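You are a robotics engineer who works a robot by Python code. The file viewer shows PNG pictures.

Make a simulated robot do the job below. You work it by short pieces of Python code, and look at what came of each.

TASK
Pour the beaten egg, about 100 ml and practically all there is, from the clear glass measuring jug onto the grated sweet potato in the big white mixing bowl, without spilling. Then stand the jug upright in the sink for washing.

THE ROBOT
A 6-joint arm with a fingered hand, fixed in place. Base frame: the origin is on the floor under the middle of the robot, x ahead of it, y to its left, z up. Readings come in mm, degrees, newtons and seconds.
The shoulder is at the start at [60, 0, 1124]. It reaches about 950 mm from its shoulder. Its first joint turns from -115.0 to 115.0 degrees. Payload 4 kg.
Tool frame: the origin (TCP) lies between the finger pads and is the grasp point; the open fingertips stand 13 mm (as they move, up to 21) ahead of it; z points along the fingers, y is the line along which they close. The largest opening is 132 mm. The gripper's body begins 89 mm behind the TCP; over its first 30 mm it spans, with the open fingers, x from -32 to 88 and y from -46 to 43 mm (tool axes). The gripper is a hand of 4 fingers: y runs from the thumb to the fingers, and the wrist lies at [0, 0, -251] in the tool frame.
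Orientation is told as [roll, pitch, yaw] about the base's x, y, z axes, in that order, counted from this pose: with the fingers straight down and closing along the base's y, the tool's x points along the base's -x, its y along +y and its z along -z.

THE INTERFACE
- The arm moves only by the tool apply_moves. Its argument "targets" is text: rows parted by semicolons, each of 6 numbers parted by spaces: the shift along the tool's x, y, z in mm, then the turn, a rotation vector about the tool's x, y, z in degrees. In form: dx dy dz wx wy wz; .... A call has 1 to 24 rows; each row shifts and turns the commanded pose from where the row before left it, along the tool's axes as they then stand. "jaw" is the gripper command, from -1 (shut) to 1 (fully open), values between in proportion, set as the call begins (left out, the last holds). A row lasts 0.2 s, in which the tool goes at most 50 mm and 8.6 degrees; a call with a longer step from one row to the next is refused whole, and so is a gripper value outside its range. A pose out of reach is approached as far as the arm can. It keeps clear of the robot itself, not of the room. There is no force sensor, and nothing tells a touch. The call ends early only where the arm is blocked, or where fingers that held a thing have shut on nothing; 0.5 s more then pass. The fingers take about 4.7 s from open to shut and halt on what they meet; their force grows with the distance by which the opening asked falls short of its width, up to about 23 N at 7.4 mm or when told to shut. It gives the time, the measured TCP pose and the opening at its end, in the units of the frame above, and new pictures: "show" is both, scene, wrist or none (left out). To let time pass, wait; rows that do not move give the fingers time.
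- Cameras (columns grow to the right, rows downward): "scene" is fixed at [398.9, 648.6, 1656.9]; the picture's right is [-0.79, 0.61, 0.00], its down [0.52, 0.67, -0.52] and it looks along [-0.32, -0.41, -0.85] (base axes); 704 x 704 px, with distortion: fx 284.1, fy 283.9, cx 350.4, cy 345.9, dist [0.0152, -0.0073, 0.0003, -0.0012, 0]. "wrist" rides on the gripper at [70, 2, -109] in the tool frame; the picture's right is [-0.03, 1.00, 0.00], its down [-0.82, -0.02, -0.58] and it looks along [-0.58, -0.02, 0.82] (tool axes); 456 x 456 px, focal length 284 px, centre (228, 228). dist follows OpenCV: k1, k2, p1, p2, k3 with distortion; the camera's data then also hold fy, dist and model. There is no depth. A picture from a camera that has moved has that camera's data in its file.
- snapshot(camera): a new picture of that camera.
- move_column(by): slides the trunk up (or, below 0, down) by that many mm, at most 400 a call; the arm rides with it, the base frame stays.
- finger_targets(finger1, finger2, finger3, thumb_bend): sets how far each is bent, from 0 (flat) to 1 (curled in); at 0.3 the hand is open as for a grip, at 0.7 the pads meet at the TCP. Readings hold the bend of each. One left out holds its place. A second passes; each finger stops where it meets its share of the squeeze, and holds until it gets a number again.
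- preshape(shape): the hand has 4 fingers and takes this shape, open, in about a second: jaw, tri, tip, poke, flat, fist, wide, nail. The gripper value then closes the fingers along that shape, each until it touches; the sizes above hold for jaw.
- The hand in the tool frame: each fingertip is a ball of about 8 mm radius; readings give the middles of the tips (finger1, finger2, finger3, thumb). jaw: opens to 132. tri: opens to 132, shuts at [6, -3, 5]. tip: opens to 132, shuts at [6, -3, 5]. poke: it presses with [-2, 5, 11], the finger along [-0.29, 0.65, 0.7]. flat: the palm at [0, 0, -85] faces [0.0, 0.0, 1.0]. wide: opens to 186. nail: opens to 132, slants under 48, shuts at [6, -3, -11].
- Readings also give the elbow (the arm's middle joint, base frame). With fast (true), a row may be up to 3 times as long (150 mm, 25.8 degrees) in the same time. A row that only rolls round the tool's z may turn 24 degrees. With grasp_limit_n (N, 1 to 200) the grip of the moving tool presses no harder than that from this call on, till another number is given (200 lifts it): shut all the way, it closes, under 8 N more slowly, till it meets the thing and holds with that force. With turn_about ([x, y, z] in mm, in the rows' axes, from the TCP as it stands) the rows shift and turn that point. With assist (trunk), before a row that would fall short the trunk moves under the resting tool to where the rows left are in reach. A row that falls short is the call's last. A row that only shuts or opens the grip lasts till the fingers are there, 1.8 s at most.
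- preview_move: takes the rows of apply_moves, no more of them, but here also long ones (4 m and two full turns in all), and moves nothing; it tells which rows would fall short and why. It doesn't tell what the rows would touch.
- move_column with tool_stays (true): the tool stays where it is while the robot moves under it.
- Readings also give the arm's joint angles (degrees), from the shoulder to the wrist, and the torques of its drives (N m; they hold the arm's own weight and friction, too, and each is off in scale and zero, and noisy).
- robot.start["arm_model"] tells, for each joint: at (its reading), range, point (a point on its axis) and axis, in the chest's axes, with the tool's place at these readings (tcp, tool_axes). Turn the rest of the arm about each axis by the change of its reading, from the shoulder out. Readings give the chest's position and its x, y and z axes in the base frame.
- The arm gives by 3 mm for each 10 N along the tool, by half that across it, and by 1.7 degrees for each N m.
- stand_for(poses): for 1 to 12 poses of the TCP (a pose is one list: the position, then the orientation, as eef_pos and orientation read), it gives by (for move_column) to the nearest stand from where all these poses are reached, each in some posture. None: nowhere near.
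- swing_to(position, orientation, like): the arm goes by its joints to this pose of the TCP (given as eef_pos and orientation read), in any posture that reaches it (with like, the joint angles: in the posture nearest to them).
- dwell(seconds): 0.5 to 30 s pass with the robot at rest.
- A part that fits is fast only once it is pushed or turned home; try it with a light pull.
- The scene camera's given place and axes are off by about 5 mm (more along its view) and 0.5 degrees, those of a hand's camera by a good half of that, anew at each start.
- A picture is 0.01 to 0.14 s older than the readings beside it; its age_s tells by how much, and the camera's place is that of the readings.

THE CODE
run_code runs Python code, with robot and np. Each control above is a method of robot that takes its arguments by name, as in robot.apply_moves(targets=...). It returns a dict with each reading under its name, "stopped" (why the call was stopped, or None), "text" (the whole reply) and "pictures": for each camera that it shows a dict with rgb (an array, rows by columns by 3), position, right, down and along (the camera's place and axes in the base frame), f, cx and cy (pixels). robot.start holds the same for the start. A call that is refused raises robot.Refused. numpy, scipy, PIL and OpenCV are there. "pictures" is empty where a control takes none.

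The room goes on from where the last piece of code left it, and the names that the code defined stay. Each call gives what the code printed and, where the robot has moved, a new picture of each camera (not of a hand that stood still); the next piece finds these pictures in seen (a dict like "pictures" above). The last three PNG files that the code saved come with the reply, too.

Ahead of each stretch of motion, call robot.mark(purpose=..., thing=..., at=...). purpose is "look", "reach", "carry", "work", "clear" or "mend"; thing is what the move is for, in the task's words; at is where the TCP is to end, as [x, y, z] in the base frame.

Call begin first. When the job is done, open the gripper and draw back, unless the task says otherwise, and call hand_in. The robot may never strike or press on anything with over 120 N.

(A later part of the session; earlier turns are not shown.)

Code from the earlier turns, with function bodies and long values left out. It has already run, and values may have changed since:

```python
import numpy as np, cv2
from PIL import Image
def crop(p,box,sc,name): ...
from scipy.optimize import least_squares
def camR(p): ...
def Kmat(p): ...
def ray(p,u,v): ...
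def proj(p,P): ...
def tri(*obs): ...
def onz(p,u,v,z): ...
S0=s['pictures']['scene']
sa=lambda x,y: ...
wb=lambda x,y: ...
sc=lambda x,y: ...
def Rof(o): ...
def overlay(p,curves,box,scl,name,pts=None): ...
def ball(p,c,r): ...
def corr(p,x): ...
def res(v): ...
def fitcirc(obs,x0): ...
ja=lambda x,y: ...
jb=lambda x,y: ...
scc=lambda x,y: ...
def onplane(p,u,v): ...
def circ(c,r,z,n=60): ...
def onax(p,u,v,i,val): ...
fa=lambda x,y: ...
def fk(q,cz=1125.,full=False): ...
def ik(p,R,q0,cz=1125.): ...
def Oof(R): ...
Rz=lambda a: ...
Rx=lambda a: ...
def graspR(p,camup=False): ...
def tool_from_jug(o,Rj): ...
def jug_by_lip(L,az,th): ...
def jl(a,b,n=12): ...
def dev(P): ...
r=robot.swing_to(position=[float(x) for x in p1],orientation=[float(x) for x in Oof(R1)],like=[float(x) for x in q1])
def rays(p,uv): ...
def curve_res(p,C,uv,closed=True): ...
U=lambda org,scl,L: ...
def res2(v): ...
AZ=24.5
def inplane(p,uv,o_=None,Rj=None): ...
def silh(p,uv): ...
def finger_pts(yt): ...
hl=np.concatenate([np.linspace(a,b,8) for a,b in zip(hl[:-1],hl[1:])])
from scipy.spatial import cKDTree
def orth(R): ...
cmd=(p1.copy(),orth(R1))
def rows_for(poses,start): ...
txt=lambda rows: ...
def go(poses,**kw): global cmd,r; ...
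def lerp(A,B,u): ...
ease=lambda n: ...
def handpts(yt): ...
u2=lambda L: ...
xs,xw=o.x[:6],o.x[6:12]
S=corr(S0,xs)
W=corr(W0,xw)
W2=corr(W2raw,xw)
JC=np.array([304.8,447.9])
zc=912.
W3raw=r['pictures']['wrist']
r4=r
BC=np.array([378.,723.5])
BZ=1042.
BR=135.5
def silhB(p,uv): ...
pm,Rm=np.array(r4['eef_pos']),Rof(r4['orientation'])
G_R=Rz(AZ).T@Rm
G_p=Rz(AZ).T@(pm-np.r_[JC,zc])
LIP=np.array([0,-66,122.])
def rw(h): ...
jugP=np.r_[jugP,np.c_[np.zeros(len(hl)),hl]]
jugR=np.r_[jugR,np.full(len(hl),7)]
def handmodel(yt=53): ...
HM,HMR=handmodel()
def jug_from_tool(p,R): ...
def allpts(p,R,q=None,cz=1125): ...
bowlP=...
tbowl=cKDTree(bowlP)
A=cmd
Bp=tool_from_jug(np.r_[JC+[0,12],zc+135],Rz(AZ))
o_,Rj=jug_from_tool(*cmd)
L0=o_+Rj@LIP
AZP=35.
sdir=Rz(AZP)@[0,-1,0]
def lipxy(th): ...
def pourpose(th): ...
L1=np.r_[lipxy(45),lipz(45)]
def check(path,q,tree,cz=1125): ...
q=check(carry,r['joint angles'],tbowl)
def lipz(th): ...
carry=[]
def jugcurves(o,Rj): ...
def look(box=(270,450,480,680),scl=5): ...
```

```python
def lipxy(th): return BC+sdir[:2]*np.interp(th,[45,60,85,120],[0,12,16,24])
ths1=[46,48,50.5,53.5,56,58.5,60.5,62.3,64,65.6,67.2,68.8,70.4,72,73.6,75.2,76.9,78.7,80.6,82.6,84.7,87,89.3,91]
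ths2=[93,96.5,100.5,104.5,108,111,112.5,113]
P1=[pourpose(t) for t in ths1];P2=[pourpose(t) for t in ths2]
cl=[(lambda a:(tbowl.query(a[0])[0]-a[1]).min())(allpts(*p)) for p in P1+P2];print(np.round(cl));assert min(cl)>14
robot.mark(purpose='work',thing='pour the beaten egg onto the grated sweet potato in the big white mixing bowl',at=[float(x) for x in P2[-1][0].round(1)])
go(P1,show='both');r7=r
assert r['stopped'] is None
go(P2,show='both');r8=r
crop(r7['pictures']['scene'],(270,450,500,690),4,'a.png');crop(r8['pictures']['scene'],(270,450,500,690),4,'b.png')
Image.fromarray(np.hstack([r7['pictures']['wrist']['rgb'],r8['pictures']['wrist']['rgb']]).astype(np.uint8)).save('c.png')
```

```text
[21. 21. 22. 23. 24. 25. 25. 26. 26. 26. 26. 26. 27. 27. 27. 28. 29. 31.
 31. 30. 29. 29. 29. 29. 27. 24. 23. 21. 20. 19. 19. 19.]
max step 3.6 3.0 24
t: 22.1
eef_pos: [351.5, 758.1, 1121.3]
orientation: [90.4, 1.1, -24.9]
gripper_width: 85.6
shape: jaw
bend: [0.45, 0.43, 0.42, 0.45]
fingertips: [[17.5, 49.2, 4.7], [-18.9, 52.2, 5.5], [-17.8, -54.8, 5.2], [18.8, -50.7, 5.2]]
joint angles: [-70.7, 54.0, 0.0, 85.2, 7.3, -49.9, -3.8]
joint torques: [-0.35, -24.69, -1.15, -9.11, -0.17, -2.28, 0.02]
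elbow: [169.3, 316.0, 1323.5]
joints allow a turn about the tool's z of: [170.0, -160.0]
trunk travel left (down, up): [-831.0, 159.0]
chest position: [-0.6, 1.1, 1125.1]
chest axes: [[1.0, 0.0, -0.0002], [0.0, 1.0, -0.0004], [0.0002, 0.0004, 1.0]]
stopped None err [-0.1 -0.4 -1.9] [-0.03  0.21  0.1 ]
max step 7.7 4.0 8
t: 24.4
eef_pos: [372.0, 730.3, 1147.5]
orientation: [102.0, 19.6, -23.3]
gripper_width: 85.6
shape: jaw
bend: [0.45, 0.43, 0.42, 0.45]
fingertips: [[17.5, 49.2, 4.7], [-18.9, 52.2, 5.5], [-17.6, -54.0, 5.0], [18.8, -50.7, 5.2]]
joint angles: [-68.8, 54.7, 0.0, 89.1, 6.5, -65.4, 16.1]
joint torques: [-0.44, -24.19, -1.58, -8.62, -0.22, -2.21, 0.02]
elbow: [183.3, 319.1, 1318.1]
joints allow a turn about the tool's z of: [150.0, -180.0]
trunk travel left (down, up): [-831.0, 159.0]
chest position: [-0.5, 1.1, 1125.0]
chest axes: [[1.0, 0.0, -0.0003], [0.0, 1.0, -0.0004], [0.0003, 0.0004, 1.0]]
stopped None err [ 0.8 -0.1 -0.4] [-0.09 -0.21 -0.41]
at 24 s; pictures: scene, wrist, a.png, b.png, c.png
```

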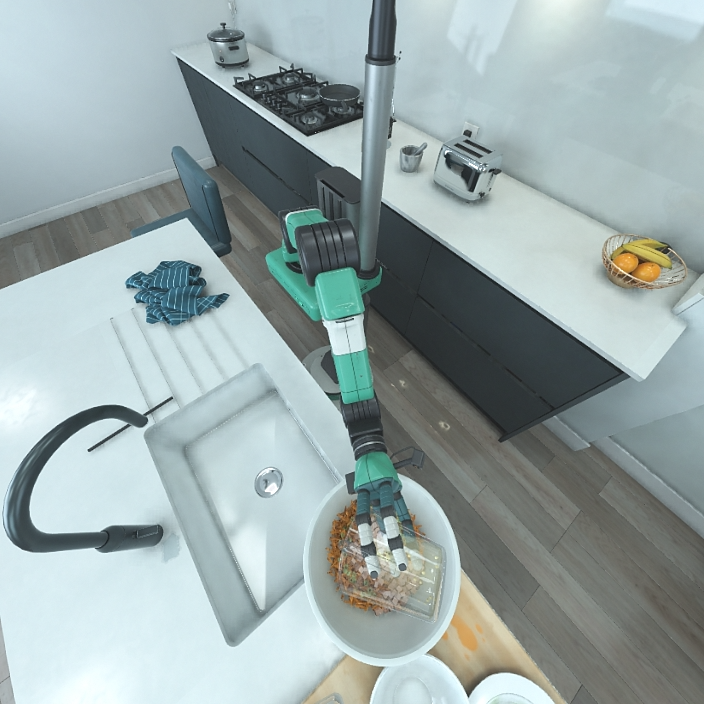

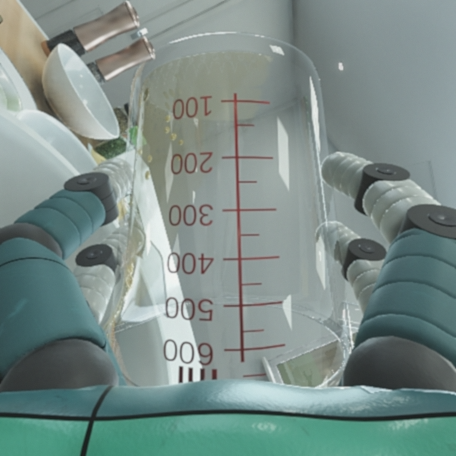

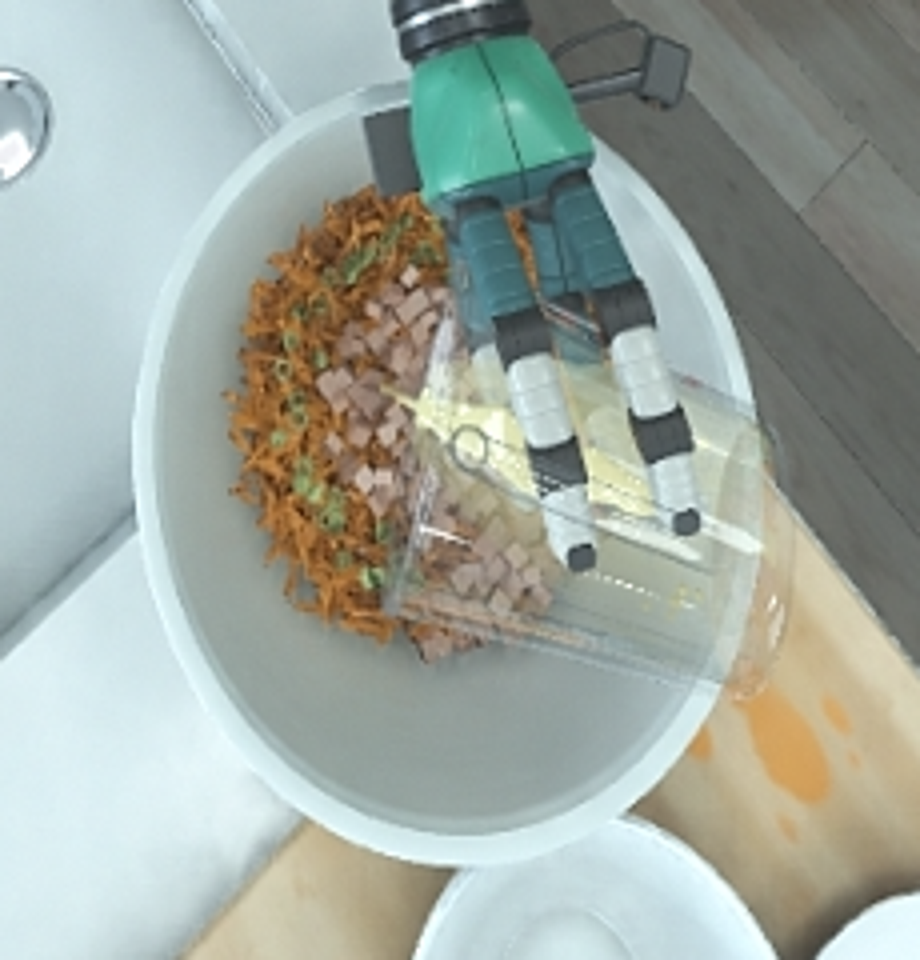

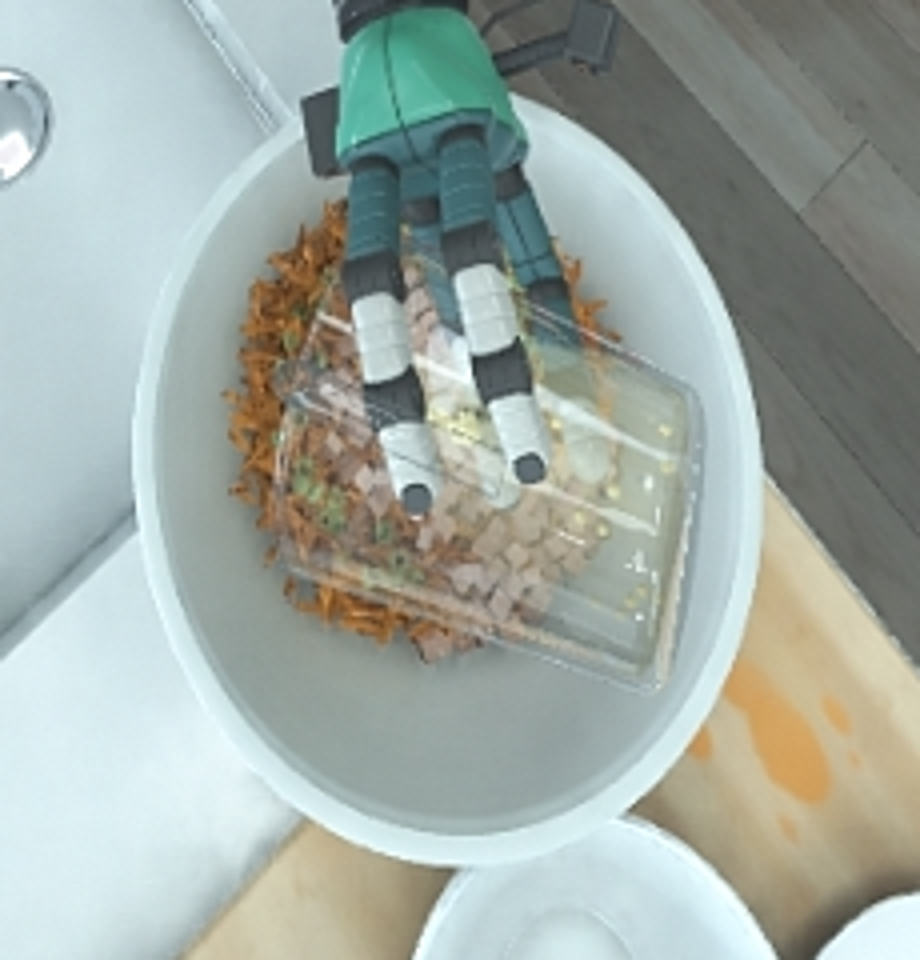

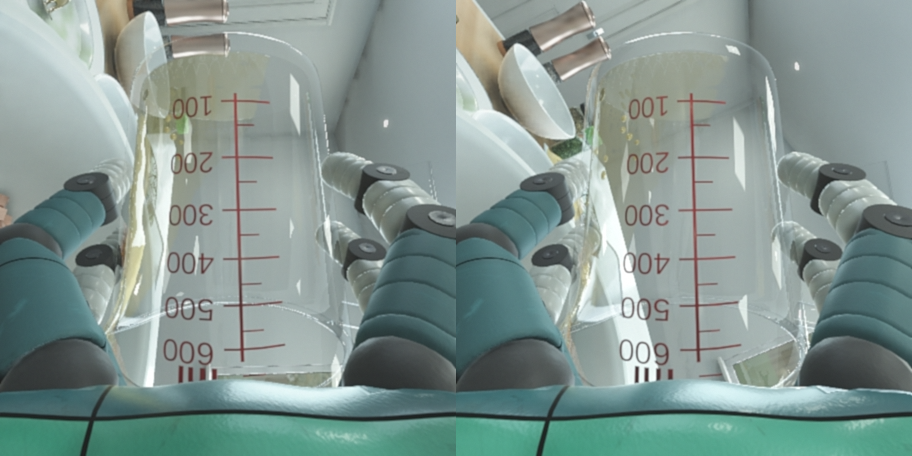

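```python
rr=robot.dwell(seconds=5);print(rr['t'])
a=robot.snapshot(camera='scene')['pictures']['scene'];b=robot.snapshot(camera='wrist')['pictures']['wrist']
crop(a,(310,480,460,640),7,'a.png');crop(b,(80,20,340,400),3,'b.png')
```

```text
31.7
at 32 s; pictures: scene, wrist, a.png, b.png
```

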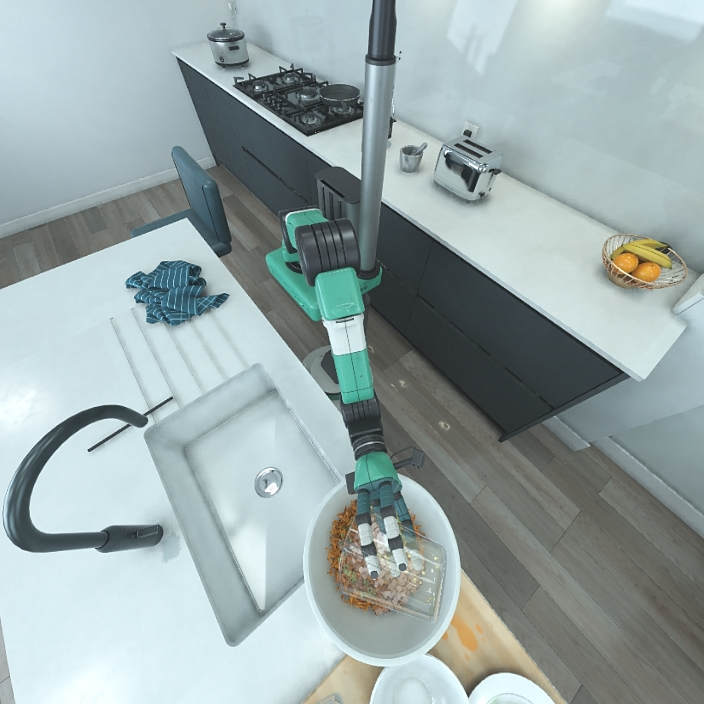

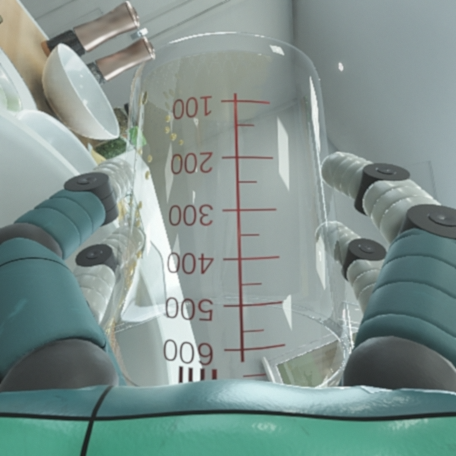

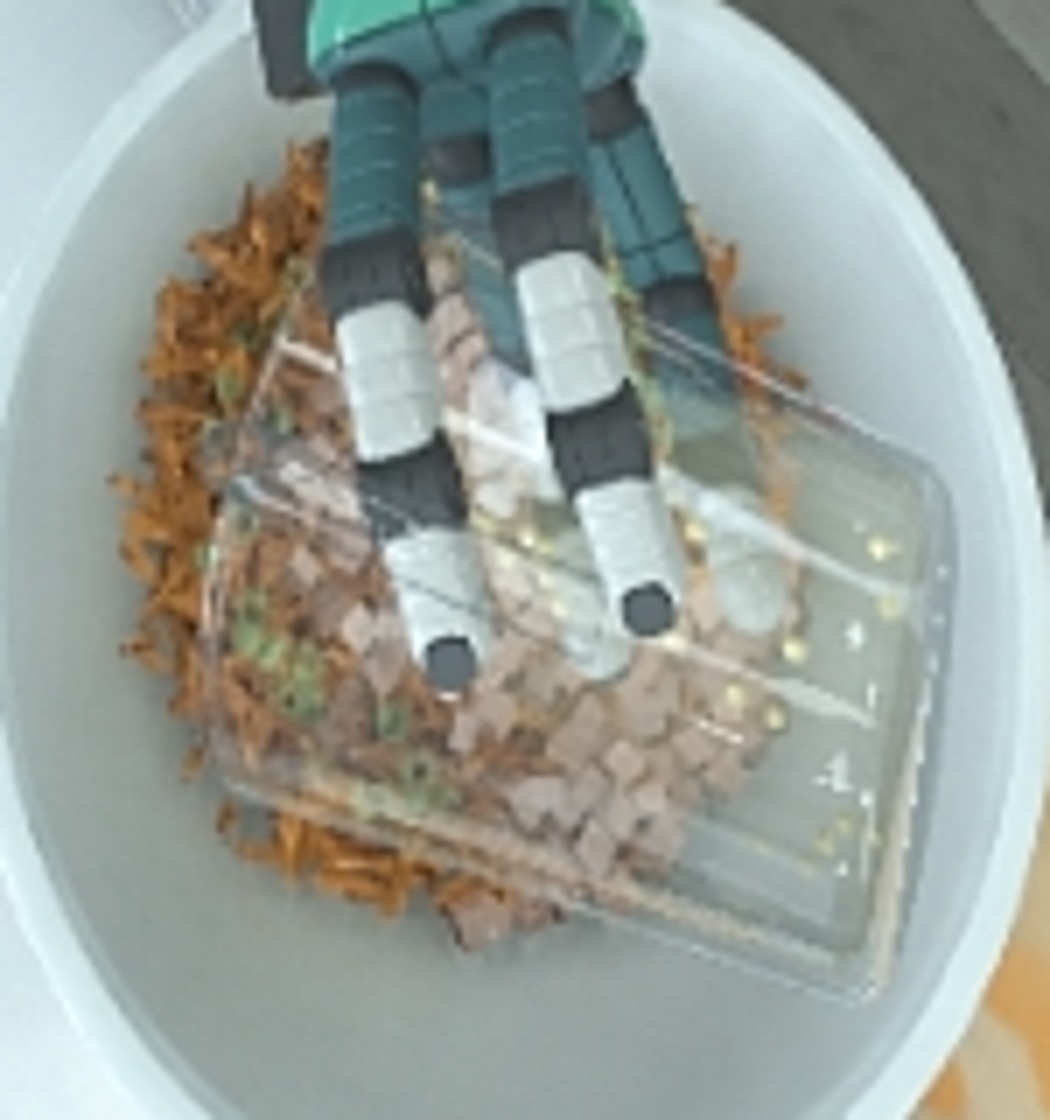

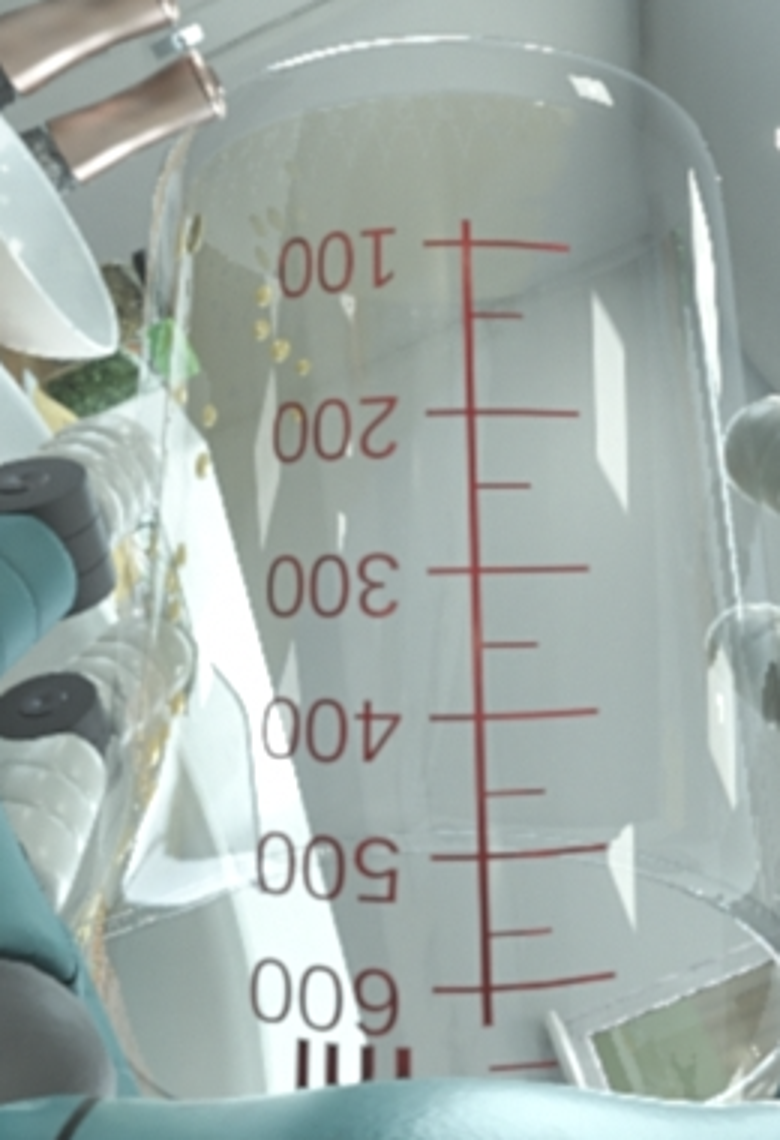

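```python
def tapC(v):
    x,y,z1,Ra,ph,a1,l=v;d=np.array([np.cos(np.radians(ph)),np.sin(np.radians(ph)),0])
    st=np.linspace([x,y,900],[x,y,z1],20)[:-1];t=np.radians(np.linspace(0,a1,40))[:,None]
    arc=np.array([x,y,z1])+d*Ra*(1-np.cos(t))+np.array([0,0,Ra])*np.sin(t)
    return np.r_[st,arc]
tS=[(150,535),(125,538),(100,540),(70,542),(35,540),(19,525),(17,500),(30,468),(65,430),(100,412),(125,414),(140,420)]
tW=[(128.5,165),(130,200),(132,240),(133,280),(129,308),(120,326),(108,335)]
o=least_squares(lambda v:np.r_[curve_res(S,tapC(np.r_[v,190,0]),tS,False),curve_res(W2,tapC(np.r_[v,190,0]),tW,False)],[738,420,1200,100,200]);tv=o.x;print(tv.round(1),np.abs(o.fun).max().round(1))
TC=tapC(np.r_[tv,180,0]);TC=np.r_[TC,np.linspace(TC[-1],TC[-1]-[0,0,50],6)];print(TC[[19,29,39,49,58,-1]].round())
overlay(S,[TC],(0,380,200,580),4,'a.png');overlay(W2,[TC],(40,140,200,360),4,'b.png')
print('drain',onz(S,120+893/6,340+853/6,723).round(1),np.linalg.norm(onz(S,120+893/6,340+853/6,723)-onz(S,120+980/6,340+830/6,723)))
dr=[(S,120+x/6,340+y/6) for x,y in [(905,760),(960,783),(980,835),(950,910),(880,947),(822,920),(807,865),(835,795)]]+[(W,230+x/7,200+y/7) for x,y in [(140,415),(160,442),(205,457),(250,443)]]
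print(fitcirc(dr,[520,430,723,43]))
```

```text
[ 732.   408.3 1173.7  131.4  189.6] 14.1
[[ 732.  408. 1174.]
 [ 692.  401. 1268.]
 [ 597.  385. 1305.]
 [ 506.  370. 1261.]
 [ 473.  364. 1174.]
 [ 473.  364. 1124.]]
drain [514.9 427.9 723. ] 42.34742790102339
(array([516.1, 423.9, 707.6,  41.8]), array([ 0.4,  0.5,  0.5, -1. ,  0.2,  1.1,  0.7,  0.6, -3.2,  0.1,  2.1,
       -2. ]))
at 32 s; pictures: a.png, b.png
```

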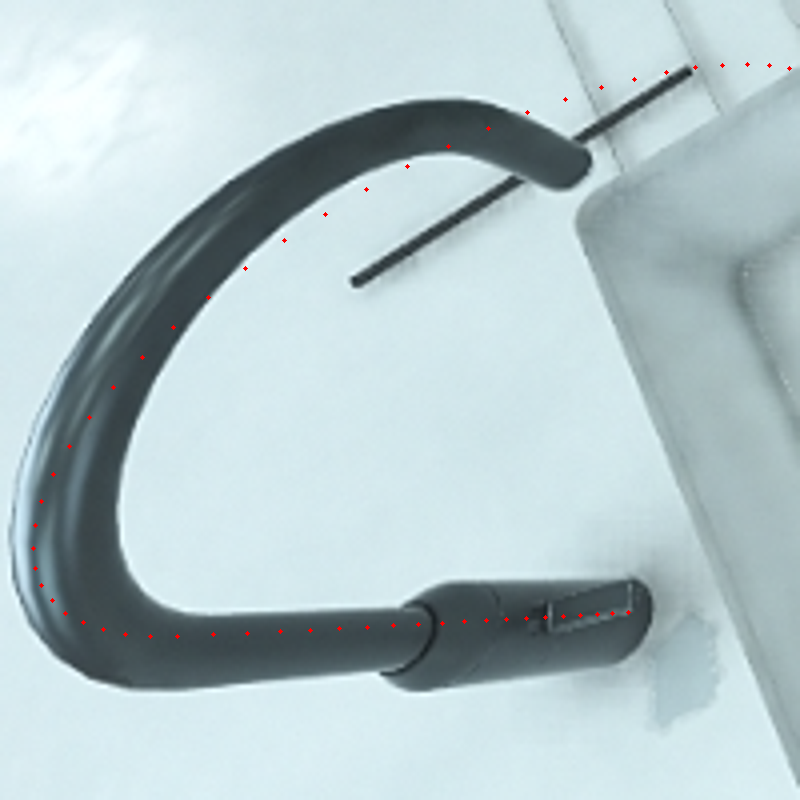

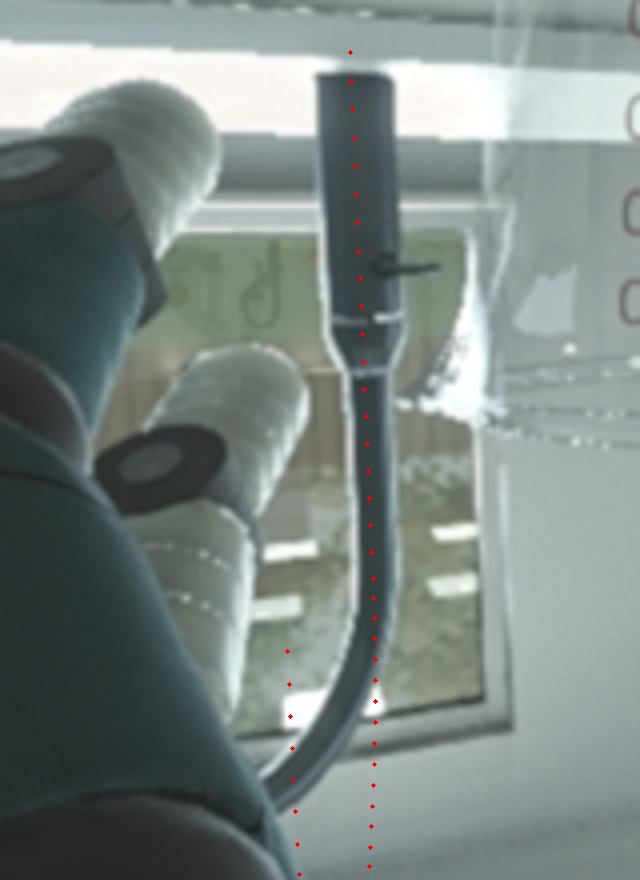

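```python
tS=U((0,380),4,[(625,620),(520,633),(410,640),(280,648),(160,651),(90,620),(62,530),(90,400),(160,280),(260,190),(360,140),(450,125),(520,140),(570,165)])
tW=U((40,140),4,[(356,90),(362,220),(370,400),(377,560),(366,640),(340,715),(305,770),(275,795)])
def tapback(v):
    x,y,ph=v;n=np.array([-np.sin(np.radians(ph)),np.cos(np.radians(ph)),0]);d=rays(S,tS);o=S['position']
    return o+d*(((np.array([x,y,0])-o)@n)/(d@n))[:,None]
def rt(v):
    C=tapback(v);return np.r_[curve_res(W2,C,tW,False),(C[:4,:2]-v[:2]).ravel()/3,(C[0,2]-zc)/8]
o=least_squares(rt,[738,420,180]);TC=tapback(o.x);print(o.x.round(1),o.fun.round(1));print(TC.round())
TCd=np.concatenate([np.linspace(a,b,8) for a,b in zip(TC[:-1],TC[1:])])
overlay(W2,[TCd],(40,140,200,360),4,'b.png');overlay(corr(W3raw,xw),[TCd],(0,140,200,400),4,'a.png')
```

```text
[736.4 411.4 221.6] [ 0.   0.5  0.3 -0.1  0.7  0.1 -0.6  0.4 -0.4 -0.4  0.2  0.2  0.1  0.1
  0.1  0.1 -1.7]
[[ 735.  410.  898.]
 [ 737.  412.  984.]
 [ 737.  412. 1057.]
 [ 737.  412. 1125.]
 [ 736.  411. 1176.]
 [ 728.  404. 1209.]
 [ 710.  388. 1237.]
 [ 684.  365. 1256.]
 [ 657.  341. 1261.]
 [ 633.  319. 1249.]
 [ 614.  302. 1226.]
 [ 601.  291. 1193.]
 [ 596.  287. 1155.]
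 [ 596.  287. 1119.]]
at 32 s; pictures: b.png, a.png
```

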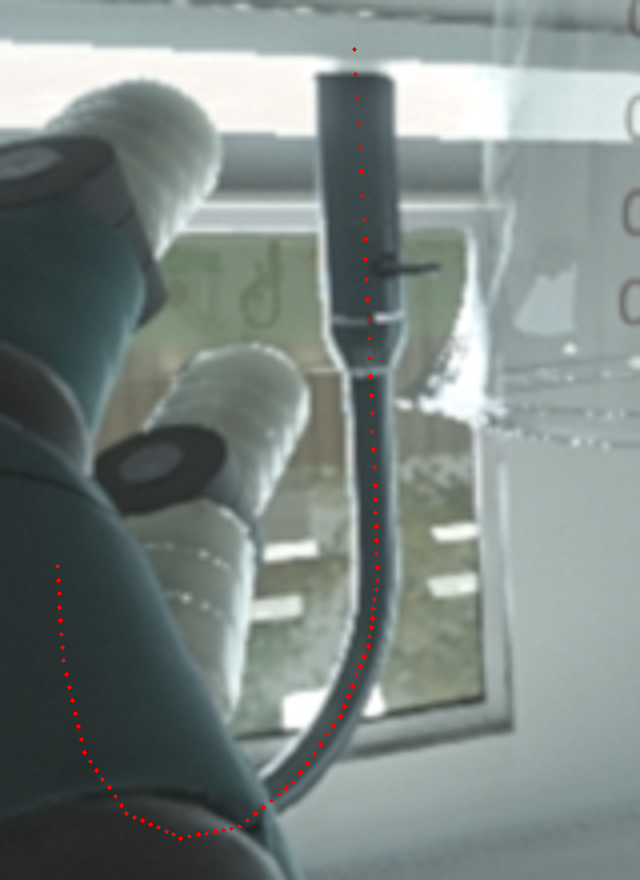

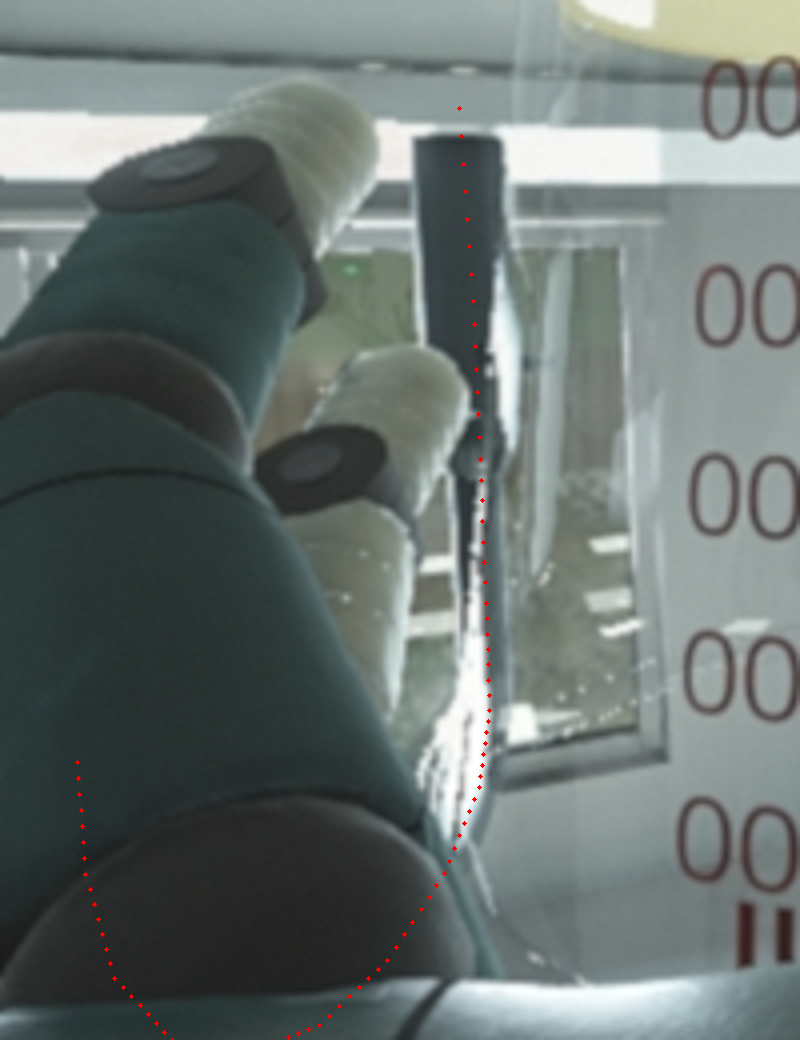

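```python
gx,gy=np.meshgrid(np.arange(260,800,5.),np.arange(50,800,5.));m=~((gx>352)&(gx<680)&(gy>177)&(gy<671))
top=np.c_[gx[m],gy[m],np.full(m.sum(),zc)]
rect=np.concatenate([np.linspace(a,b,90) for a,b in [((355,179),(675,179)),((675,179),(675,670)),((675,670),(355,670)),((355,670),(355,179))]])
walls=np.concatenate([np.c_[rect,np.full(len(rect),z)] for z in np.arange(722,912,5.)])
tapP=np.concatenate([TCd+d for d in 18*np.r_[np.eye(3),-np.eye(3),[[-.7,.7,0],[-.7,-.7,0]]]])
tenv=cKDTree(np.r_[bowlP,top,walls,tapP]);ttap=cKDTree(tapP)
SP=np.array([555.,530.]);AZS=65.
def ss(x): x=np.clip(x,0,1);return x*x*(3-2*x)
def trap(x,a=0.2):
    x=np.clip(x,0,1);v=1/(1-a)
    return v*x*x/(2*a) if x<a else (1-v*(1-x)**2/(2*a) if x>1-a else v*(x-a/2))
pS,RS=tool_from_jug(np.r_[SP,810],Rz(AZS));p0=cmd[0].copy()
back=[]
for i in range(1,25):
    th=113*(1-trap(i/18,0.18));az=AZP+(AZS-AZP)*ss((i-1)/16)
    p=p0+(pS-p0)*np.array([ss((i-4)/14),ss((i-4)/13),trap((i-12.5)/11.5,0.35)])
    back.append((p,Rz(az)@Rx(th)@G_R))
q=check(back,r['joint angles'],tenv)
rows=rows_for(back,cmd);print(np.linalg.norm(rows[:,:3],axis=1).round(),np.linalg.norm(rows[:,3:],axis=1).round(1))
pF,RF=tool_from_jug(np.r_[SP,720],Rz(AZS))
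check([(pF,RF),(pF-RF[:,2]*50,RF),(pF-RF[:,2]*95,RF),(pF-RF[:,2]*110+[0,0,100],RF),(pF-RF[:,2]*110+[0,0,200],RF)],q,tenv)
print(robot.preview_move(targets=txt(rows))['text'])
```

```text
[ 371.  730. 1148.] [-69.  55.   0.  89.   6. -64.  16.] 0.0 clear 20.0 72
[ 371.  730. 1148.] [-68.  54.   0.  89.   5. -62.  13.] 0.0 clear 25.0 72
[ 371.  730. 1148.] [-67.  52.   0.  90.   2. -58.  10.] 0.0 clear 34.0 72
[ 371.  730. 1148.] [-67.  50.   0.  90.  -1. -53.   5.] 0.0 clear 47.0 72
[ 374.  727. 1148.] [-65.  48.   0.  91.  -6. -48.   2.] 0.0 clear 57.0 94
[ 381.  718. 1148.] [-63.  46.   0.  91. -12. -43.  -1.] 0.0 clear 61.0 94
[ 393.  703. 1148.] [-61.  44.   0.  92. -20. -39.  -2.] 0.0 clear 60.0 59
[ 408.  685. 1148.] [-58.  42.   0.  92. -30. -35.  -2.] 0.0 clear 50.0 23
[ 425.  664. 1148.] [-55.  41.   0.  92. -40. -33.  -1.] 0.0 clear 42.0 29
[ 444.  641. 1148.] [-51.  39.   0.  92. -51. -31.   1.] 0.0 clear 42.0 35
[ 463.  618. 1148.] [-48.  38.   0.  92. -61. -30.   2.] 0.0 clear 35.0 -689
[ 483.  595. 1148.] [-45.  37.   0.  91. -70. -29.   1.] 0.0 clear 42.0 -685
[ 502.  574. 1147.] [-43.  37.   0.  91. -76. -29.  -2.] 0.0 clear 55.0 -678
[ 519.  555. 1138.] [-41.  37.   0.  91. -78. -28.  -8.] 0.0 clear 55.0 -719
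[ 534.  541. 1119.] [-40.  38.   0.  93. -75. -27. -21.] 0.0 clear 58.0 -716
[ 545.  532. 1091.] [-39.  40.   0.  94. -66. -26. -35.] 0.0 clear 45.0 -1
[ 553.  528. 1055.] [-39.  43.   0.  95. -57. -27. -49.] 0.0 clear 38.0 -6
[ 555.  528. 1018.] [-39.  47.   0.  96. -49. -30. -58.] 0.0 clear 36.0 -20
[555. 528. 981.] [-39.  51.   0.  96. -44. -33. -64.] 0.0 clear 43.0 -29
[555. 528. 944.] [-39.  56.   0.  95. -41. -35. -68.] 0.0 clear 55.0 -25
[555. 528. 911.] [-39.  60.   0.  94. -38. -37. -71.] 0.0 clear 57.0 71
[555. 528. 888.] [-39.  63.   0.  93. -37. -39. -73.] 0.0 clear 55.0 71
[555. 528. 874.] [-39.  64.   0.  92. -36. -40. -74.] 0.0 clear 55.0 71
[555. 528. 870.] [-39.  65.   0.  92. -36. -40. -74.] 0.0 clear 55.0 71
[ 0.  0.  0.  0.  4. 12. 18. 24. 27. 29. 30. 30. 28. 27. 28. 32. 37. 37.
 37. 37. 32. 23. 14.  5.] [1.2 3.6 6.  7.7 7.9 8.  8.1 8.1 8.2 8.2 8.1 8.1 8.  7.9 7.7 6.  3.6 1.2
 0.  0.  0.  0.  0.  0. ]
[555. 528. 780.] [-39.  77.   0.  84. -33. -43. -78.] 0.0 clear 49.0 327
[537. 489. 805.] [-37.  71.   0.  96. -33. -49. -82.] 0.0 clear 33.0 327
[521. 454. 827.] [-35.  67.   0. 106. -33. -53. -85.] 0.0 clear 27.0 327
[515. 442. 935.] [-34.  51.   0. 114. -37. -48. -80.] 0.0 clear 71.0 317
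[ 515.  442. 1035.] [-34.  38.   0. 115. -46. -38. -68.] 0.0 clear 72.0 72
every row is in reach
fingertips at the last pose, as now bent (base frame): [[508.0, 545.0, 852.0], [514.0, 563.0, 882.0], [609.0, 517.0, 883.0], [599.0, 502.0, 851.0]]
at 32 s; pictures: scene, wrist
```

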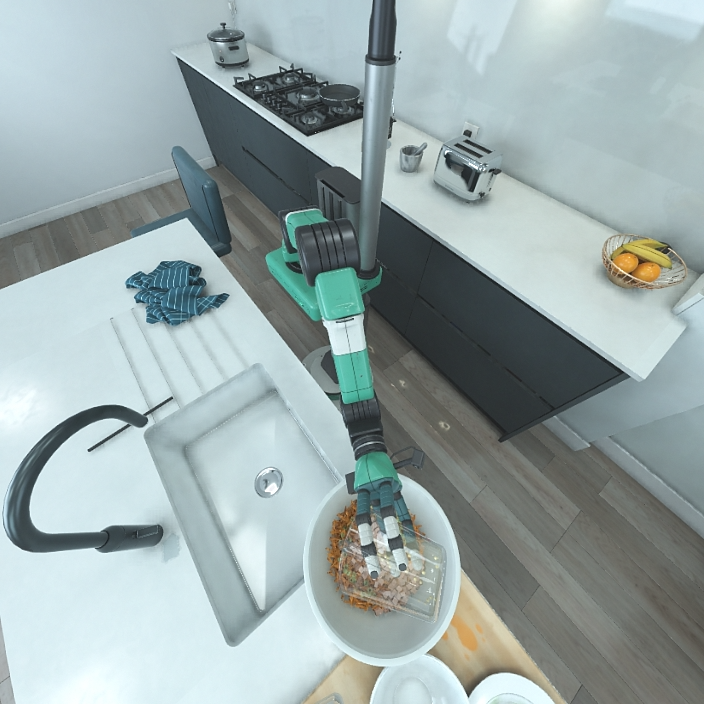

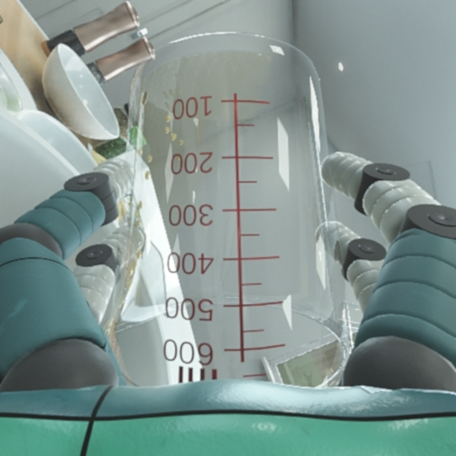

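```python
robot.mark(purpose='carry',thing='empty measuring jug, to stand upright in the sink',at=[float(x) for x in pF.round(1)])
go(back,show='both');r9=r;W9raw=r['pictures']['wrist']
look((180,400,470,680),4)
W9=corr(W9raw,xw)
def floorlines(z,x=668,y=671): return np.r_[np.linspace([x,300,z],[x,y,z],30),np.linspace([360,y,z],[x,y,z],30)]
overlay(W9,[floorlines(722),floorlines(912,682,675)],(0,0,456,300),3,'b.png')
```

```text
max step 37.3 8.2 24
t: 37.0
eef_pos: [554.8, 525.9, 868.9]
orientation: [0.2, -60.0, 64.9]
gripper_width: 86.1
shape: jaw
bend: [0.45, 0.43, 0.42, 0.45]
fingertips: [[17.5, 49.2, 4.7], [-18.9, 52.2, 5.5], [-17.3, -53.2, 6.1], [18.0, -50.7, 5.6]]
joint angles: [-39.3, 64.8, 0.0, 92.2, -35.7, -40.0, -74.7]
joint torques: [-0.44, -24.95, -1.38, -6.03, 0.27, -1.79, 0.04]
elbow: [347.5, 234.8, 1257.2]
joints allow a turn about the tool's z of: [240.0, -90.0]
trunk travel left (down, up): [-831.0, 159.0]
chest position: [-0.5, 1.0, 1125.1]
chest axes: [[1.0, 0.0, -0.0003], [0.0, 1.0, -0.0003], [0.0003, 0.0003, 1.0]]
stopped None err [-0.5 -2.2 -0.8] [0.02 0.05 0.09]
lip [614.4 499.9 931.1] base [554.5 527.8 809.2] tilt 0.0
at 37 s; pictures: scene, wrist, a.png, b.png
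```

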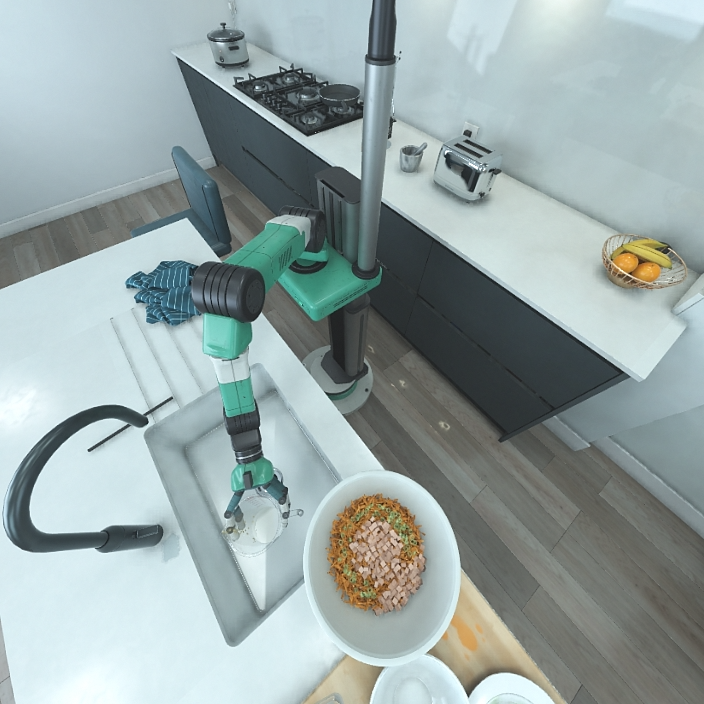

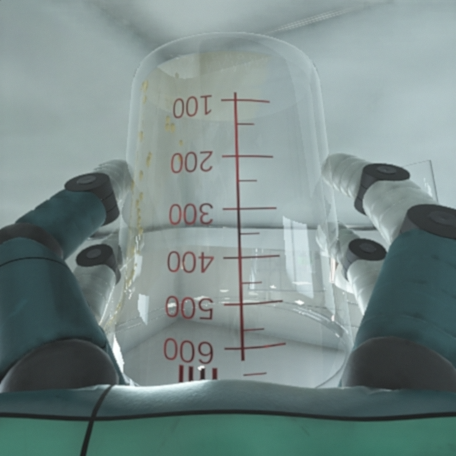

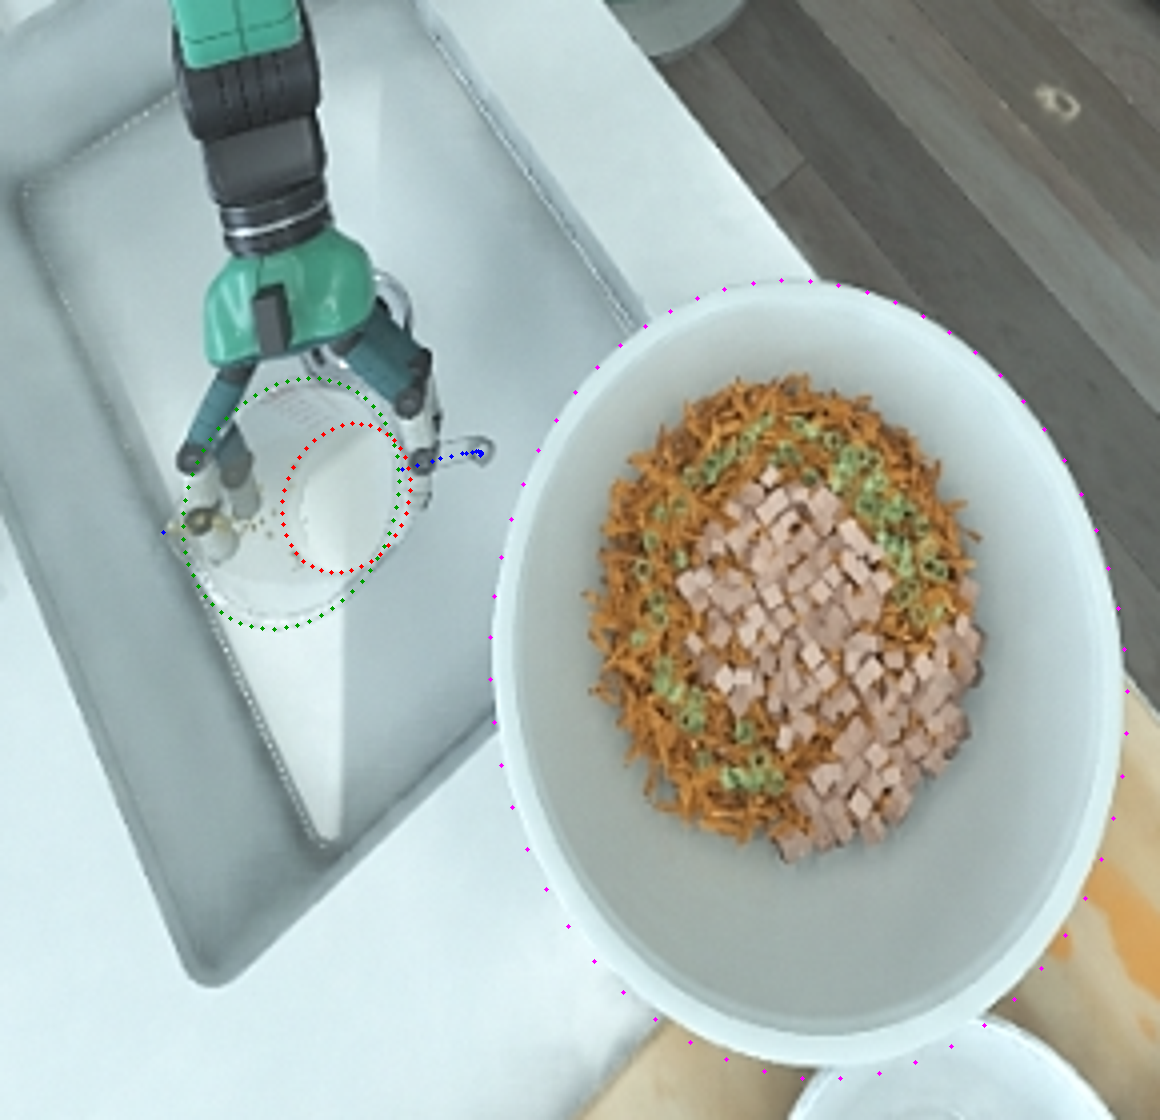

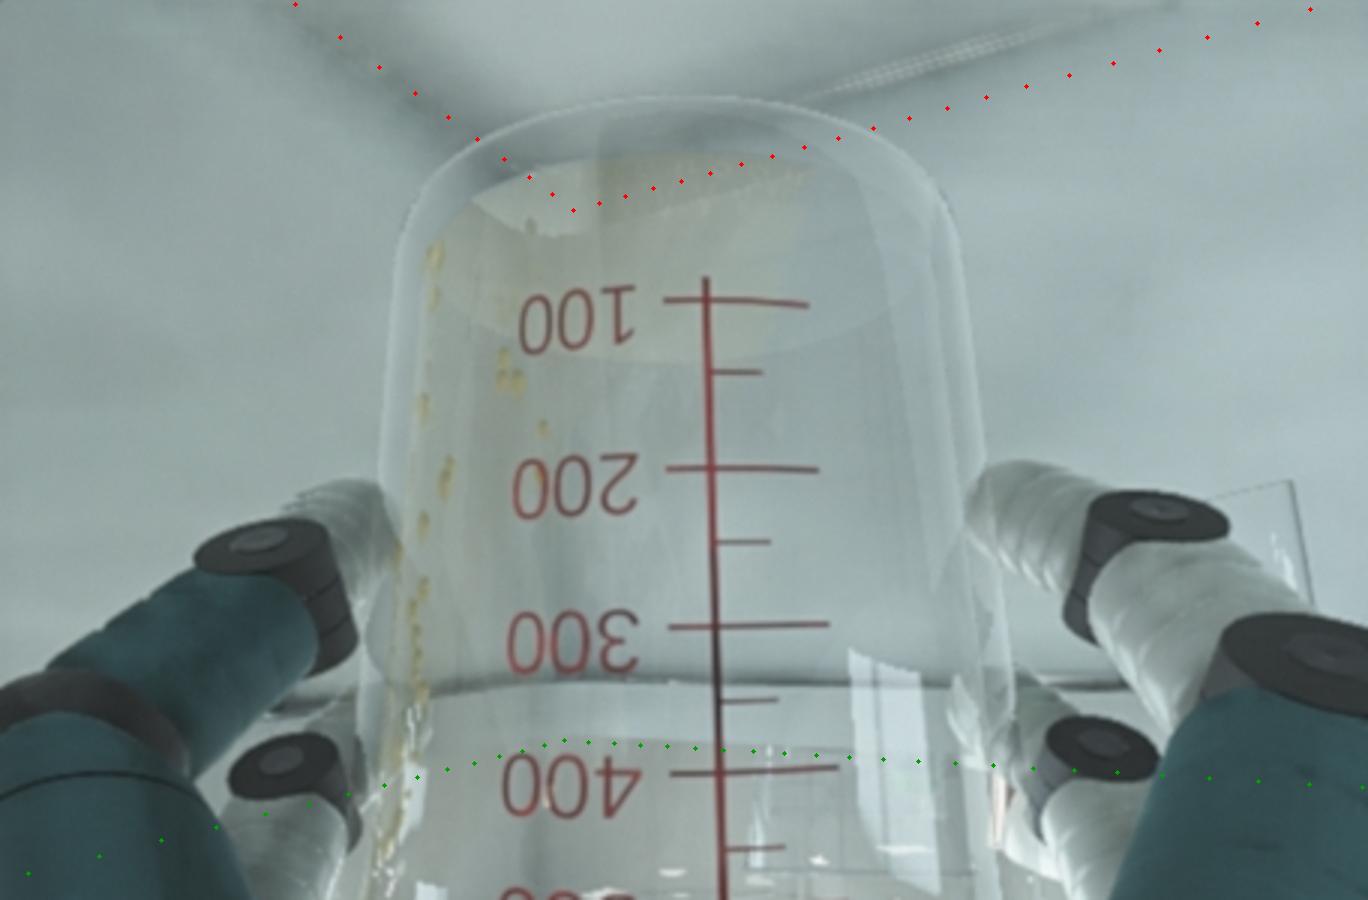

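```python
def enh(p,box,scl,name,lo=None,hi=None):
    a=np.asarray(p['rgb']).astype(float)[box[1]:box[3],box[0]:box[2]].mean(2)
    lo=np.percentile(a,2) if lo is None else lo;hi=np.percentile(a,98) if hi is None else hi
    im=Image.fromarray(np.clip((a-lo)/(hi-lo)*255,0,255).astype(np.uint8));im.resize((im.width*scl,im.height*scl),Image.BICUBIC).save(name)
enh(S0,(200,520,320,660),8,'a.png',110,230);enh(W9,(40,0,440,110),4,'b.png')
```

```text
at 37 s; pictures: a.png, b.png
```

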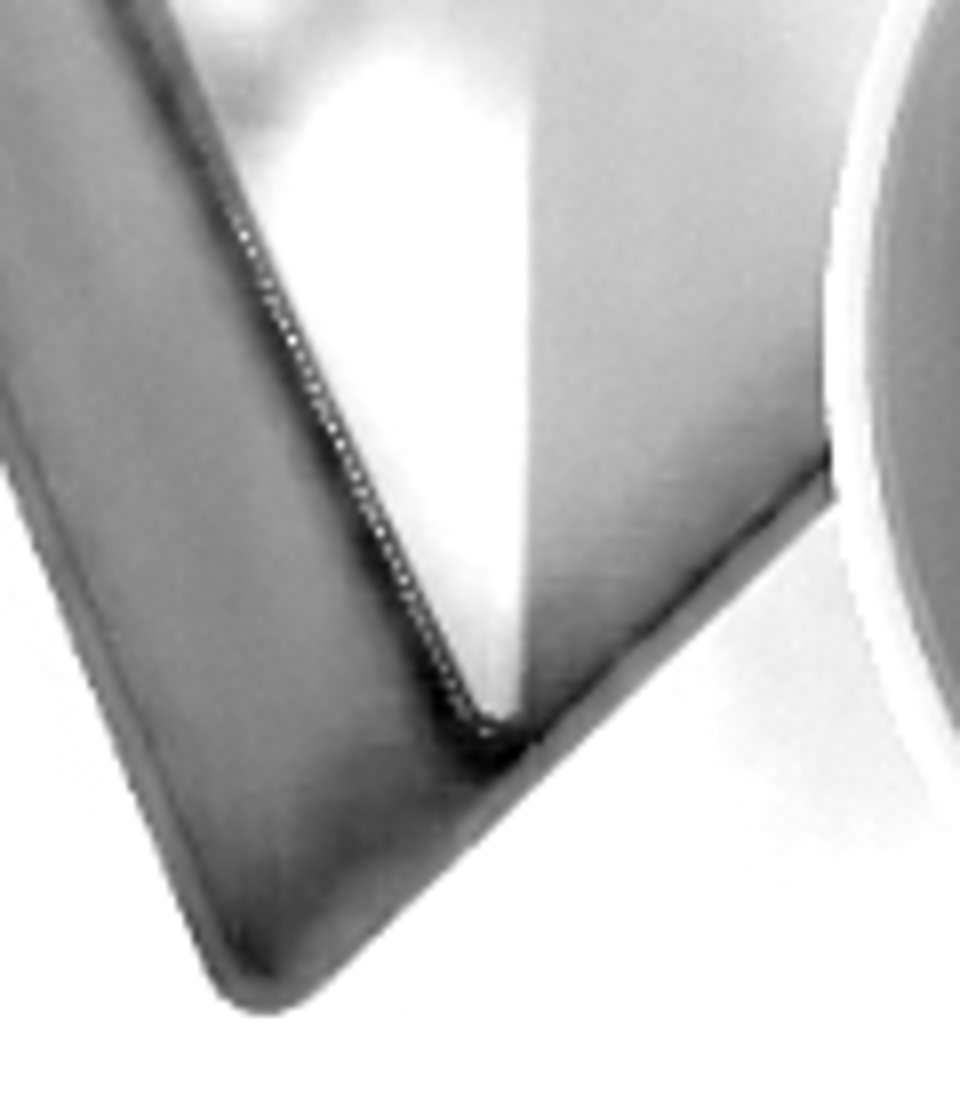

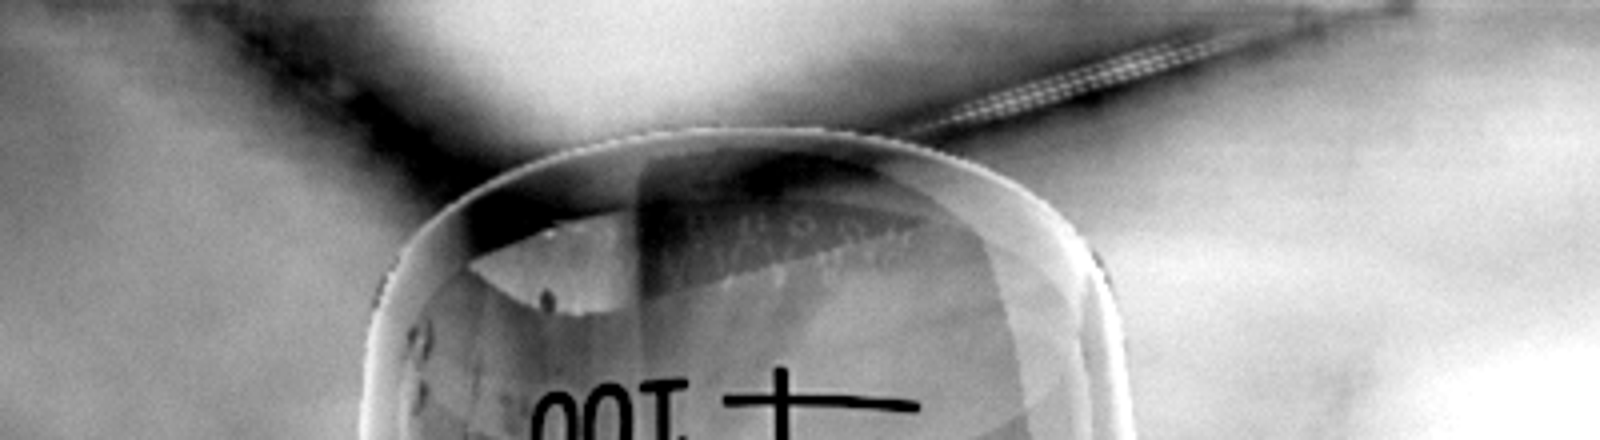

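```python
fS=U((200,520),8,[(243,235),(335,445),(420,615),(465,705)]);lS=U((200,520),8,[(505,728)])
fW=U((40,0),4,[(270,45),(340,90),(420,150)]);lW=U((40,0),4,[(950,118),(1060,84),(1200,46)])
f0=U((60,200),4,[(600,368),(750,364),(1040,357)])
lx=lambda x,z:np.linspace([x,520,z],[x,700,z],30);ly=lambda y,z:np.linspace([450,y,z],[700,y,z],30)
o=least_squares(lambda v:np.r_[curve_res(S,lx(v[0],v[2]),fS,False),curve_res(W9,lx(v[0],v[2]),fW,False)/3,curve_res(S,ly(v[1],v[2]),lS,False),curve_res(W9,ly(v[1],v[2]),lW,False)],[668,665,720]);print(o.x.round(1),o.fun.round(1))
for z in (705,710,715,720,725): print(z,onz(S,*fS[1],z)[0].round(1),onz(W9,*fW[1],z)[0].round(1),onz(W,*f0[1],z)[0].round(1),'|',onz(S,*lS[0],z)[1].round(1),onz(W9,*lW[1],z)[1].round(1))
print('sink top left y',onz(S,200+600/8,520+720/8,zc).round(1),'far x',onz(S,200+100/8,520+715/8,zc).round(1))
Image.fromarray(np.hstack([W3raw['rgb'][:400,100:360],W9raw['rgb'][:400,100:360]]).astype(np.uint8)).resize((1560,1200),Image.BICUBIC).save('a.png')
```

```text
[677.7 664.6 711.6] [-0.4  0.  -0.8 -1.2  1.7  1.1  1.1 -1.3  0.4  0.7 -0.3]
705 679.7 689.8 689.2 | 667.7 674.8
710 678.2 683.8 683.8 | 667.6 666.4
715 676.7 677.7 678.3 | 667.4 658.0
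720 675.2 671.7 672.9 | 667.3 649.6
725 673.7 665.6 667.4 | 667.2 641.2
sink top left y [591.4 676.1 912. ] far x [684.9 601.1 912. ]
at 37 s; pictures: a.png
```

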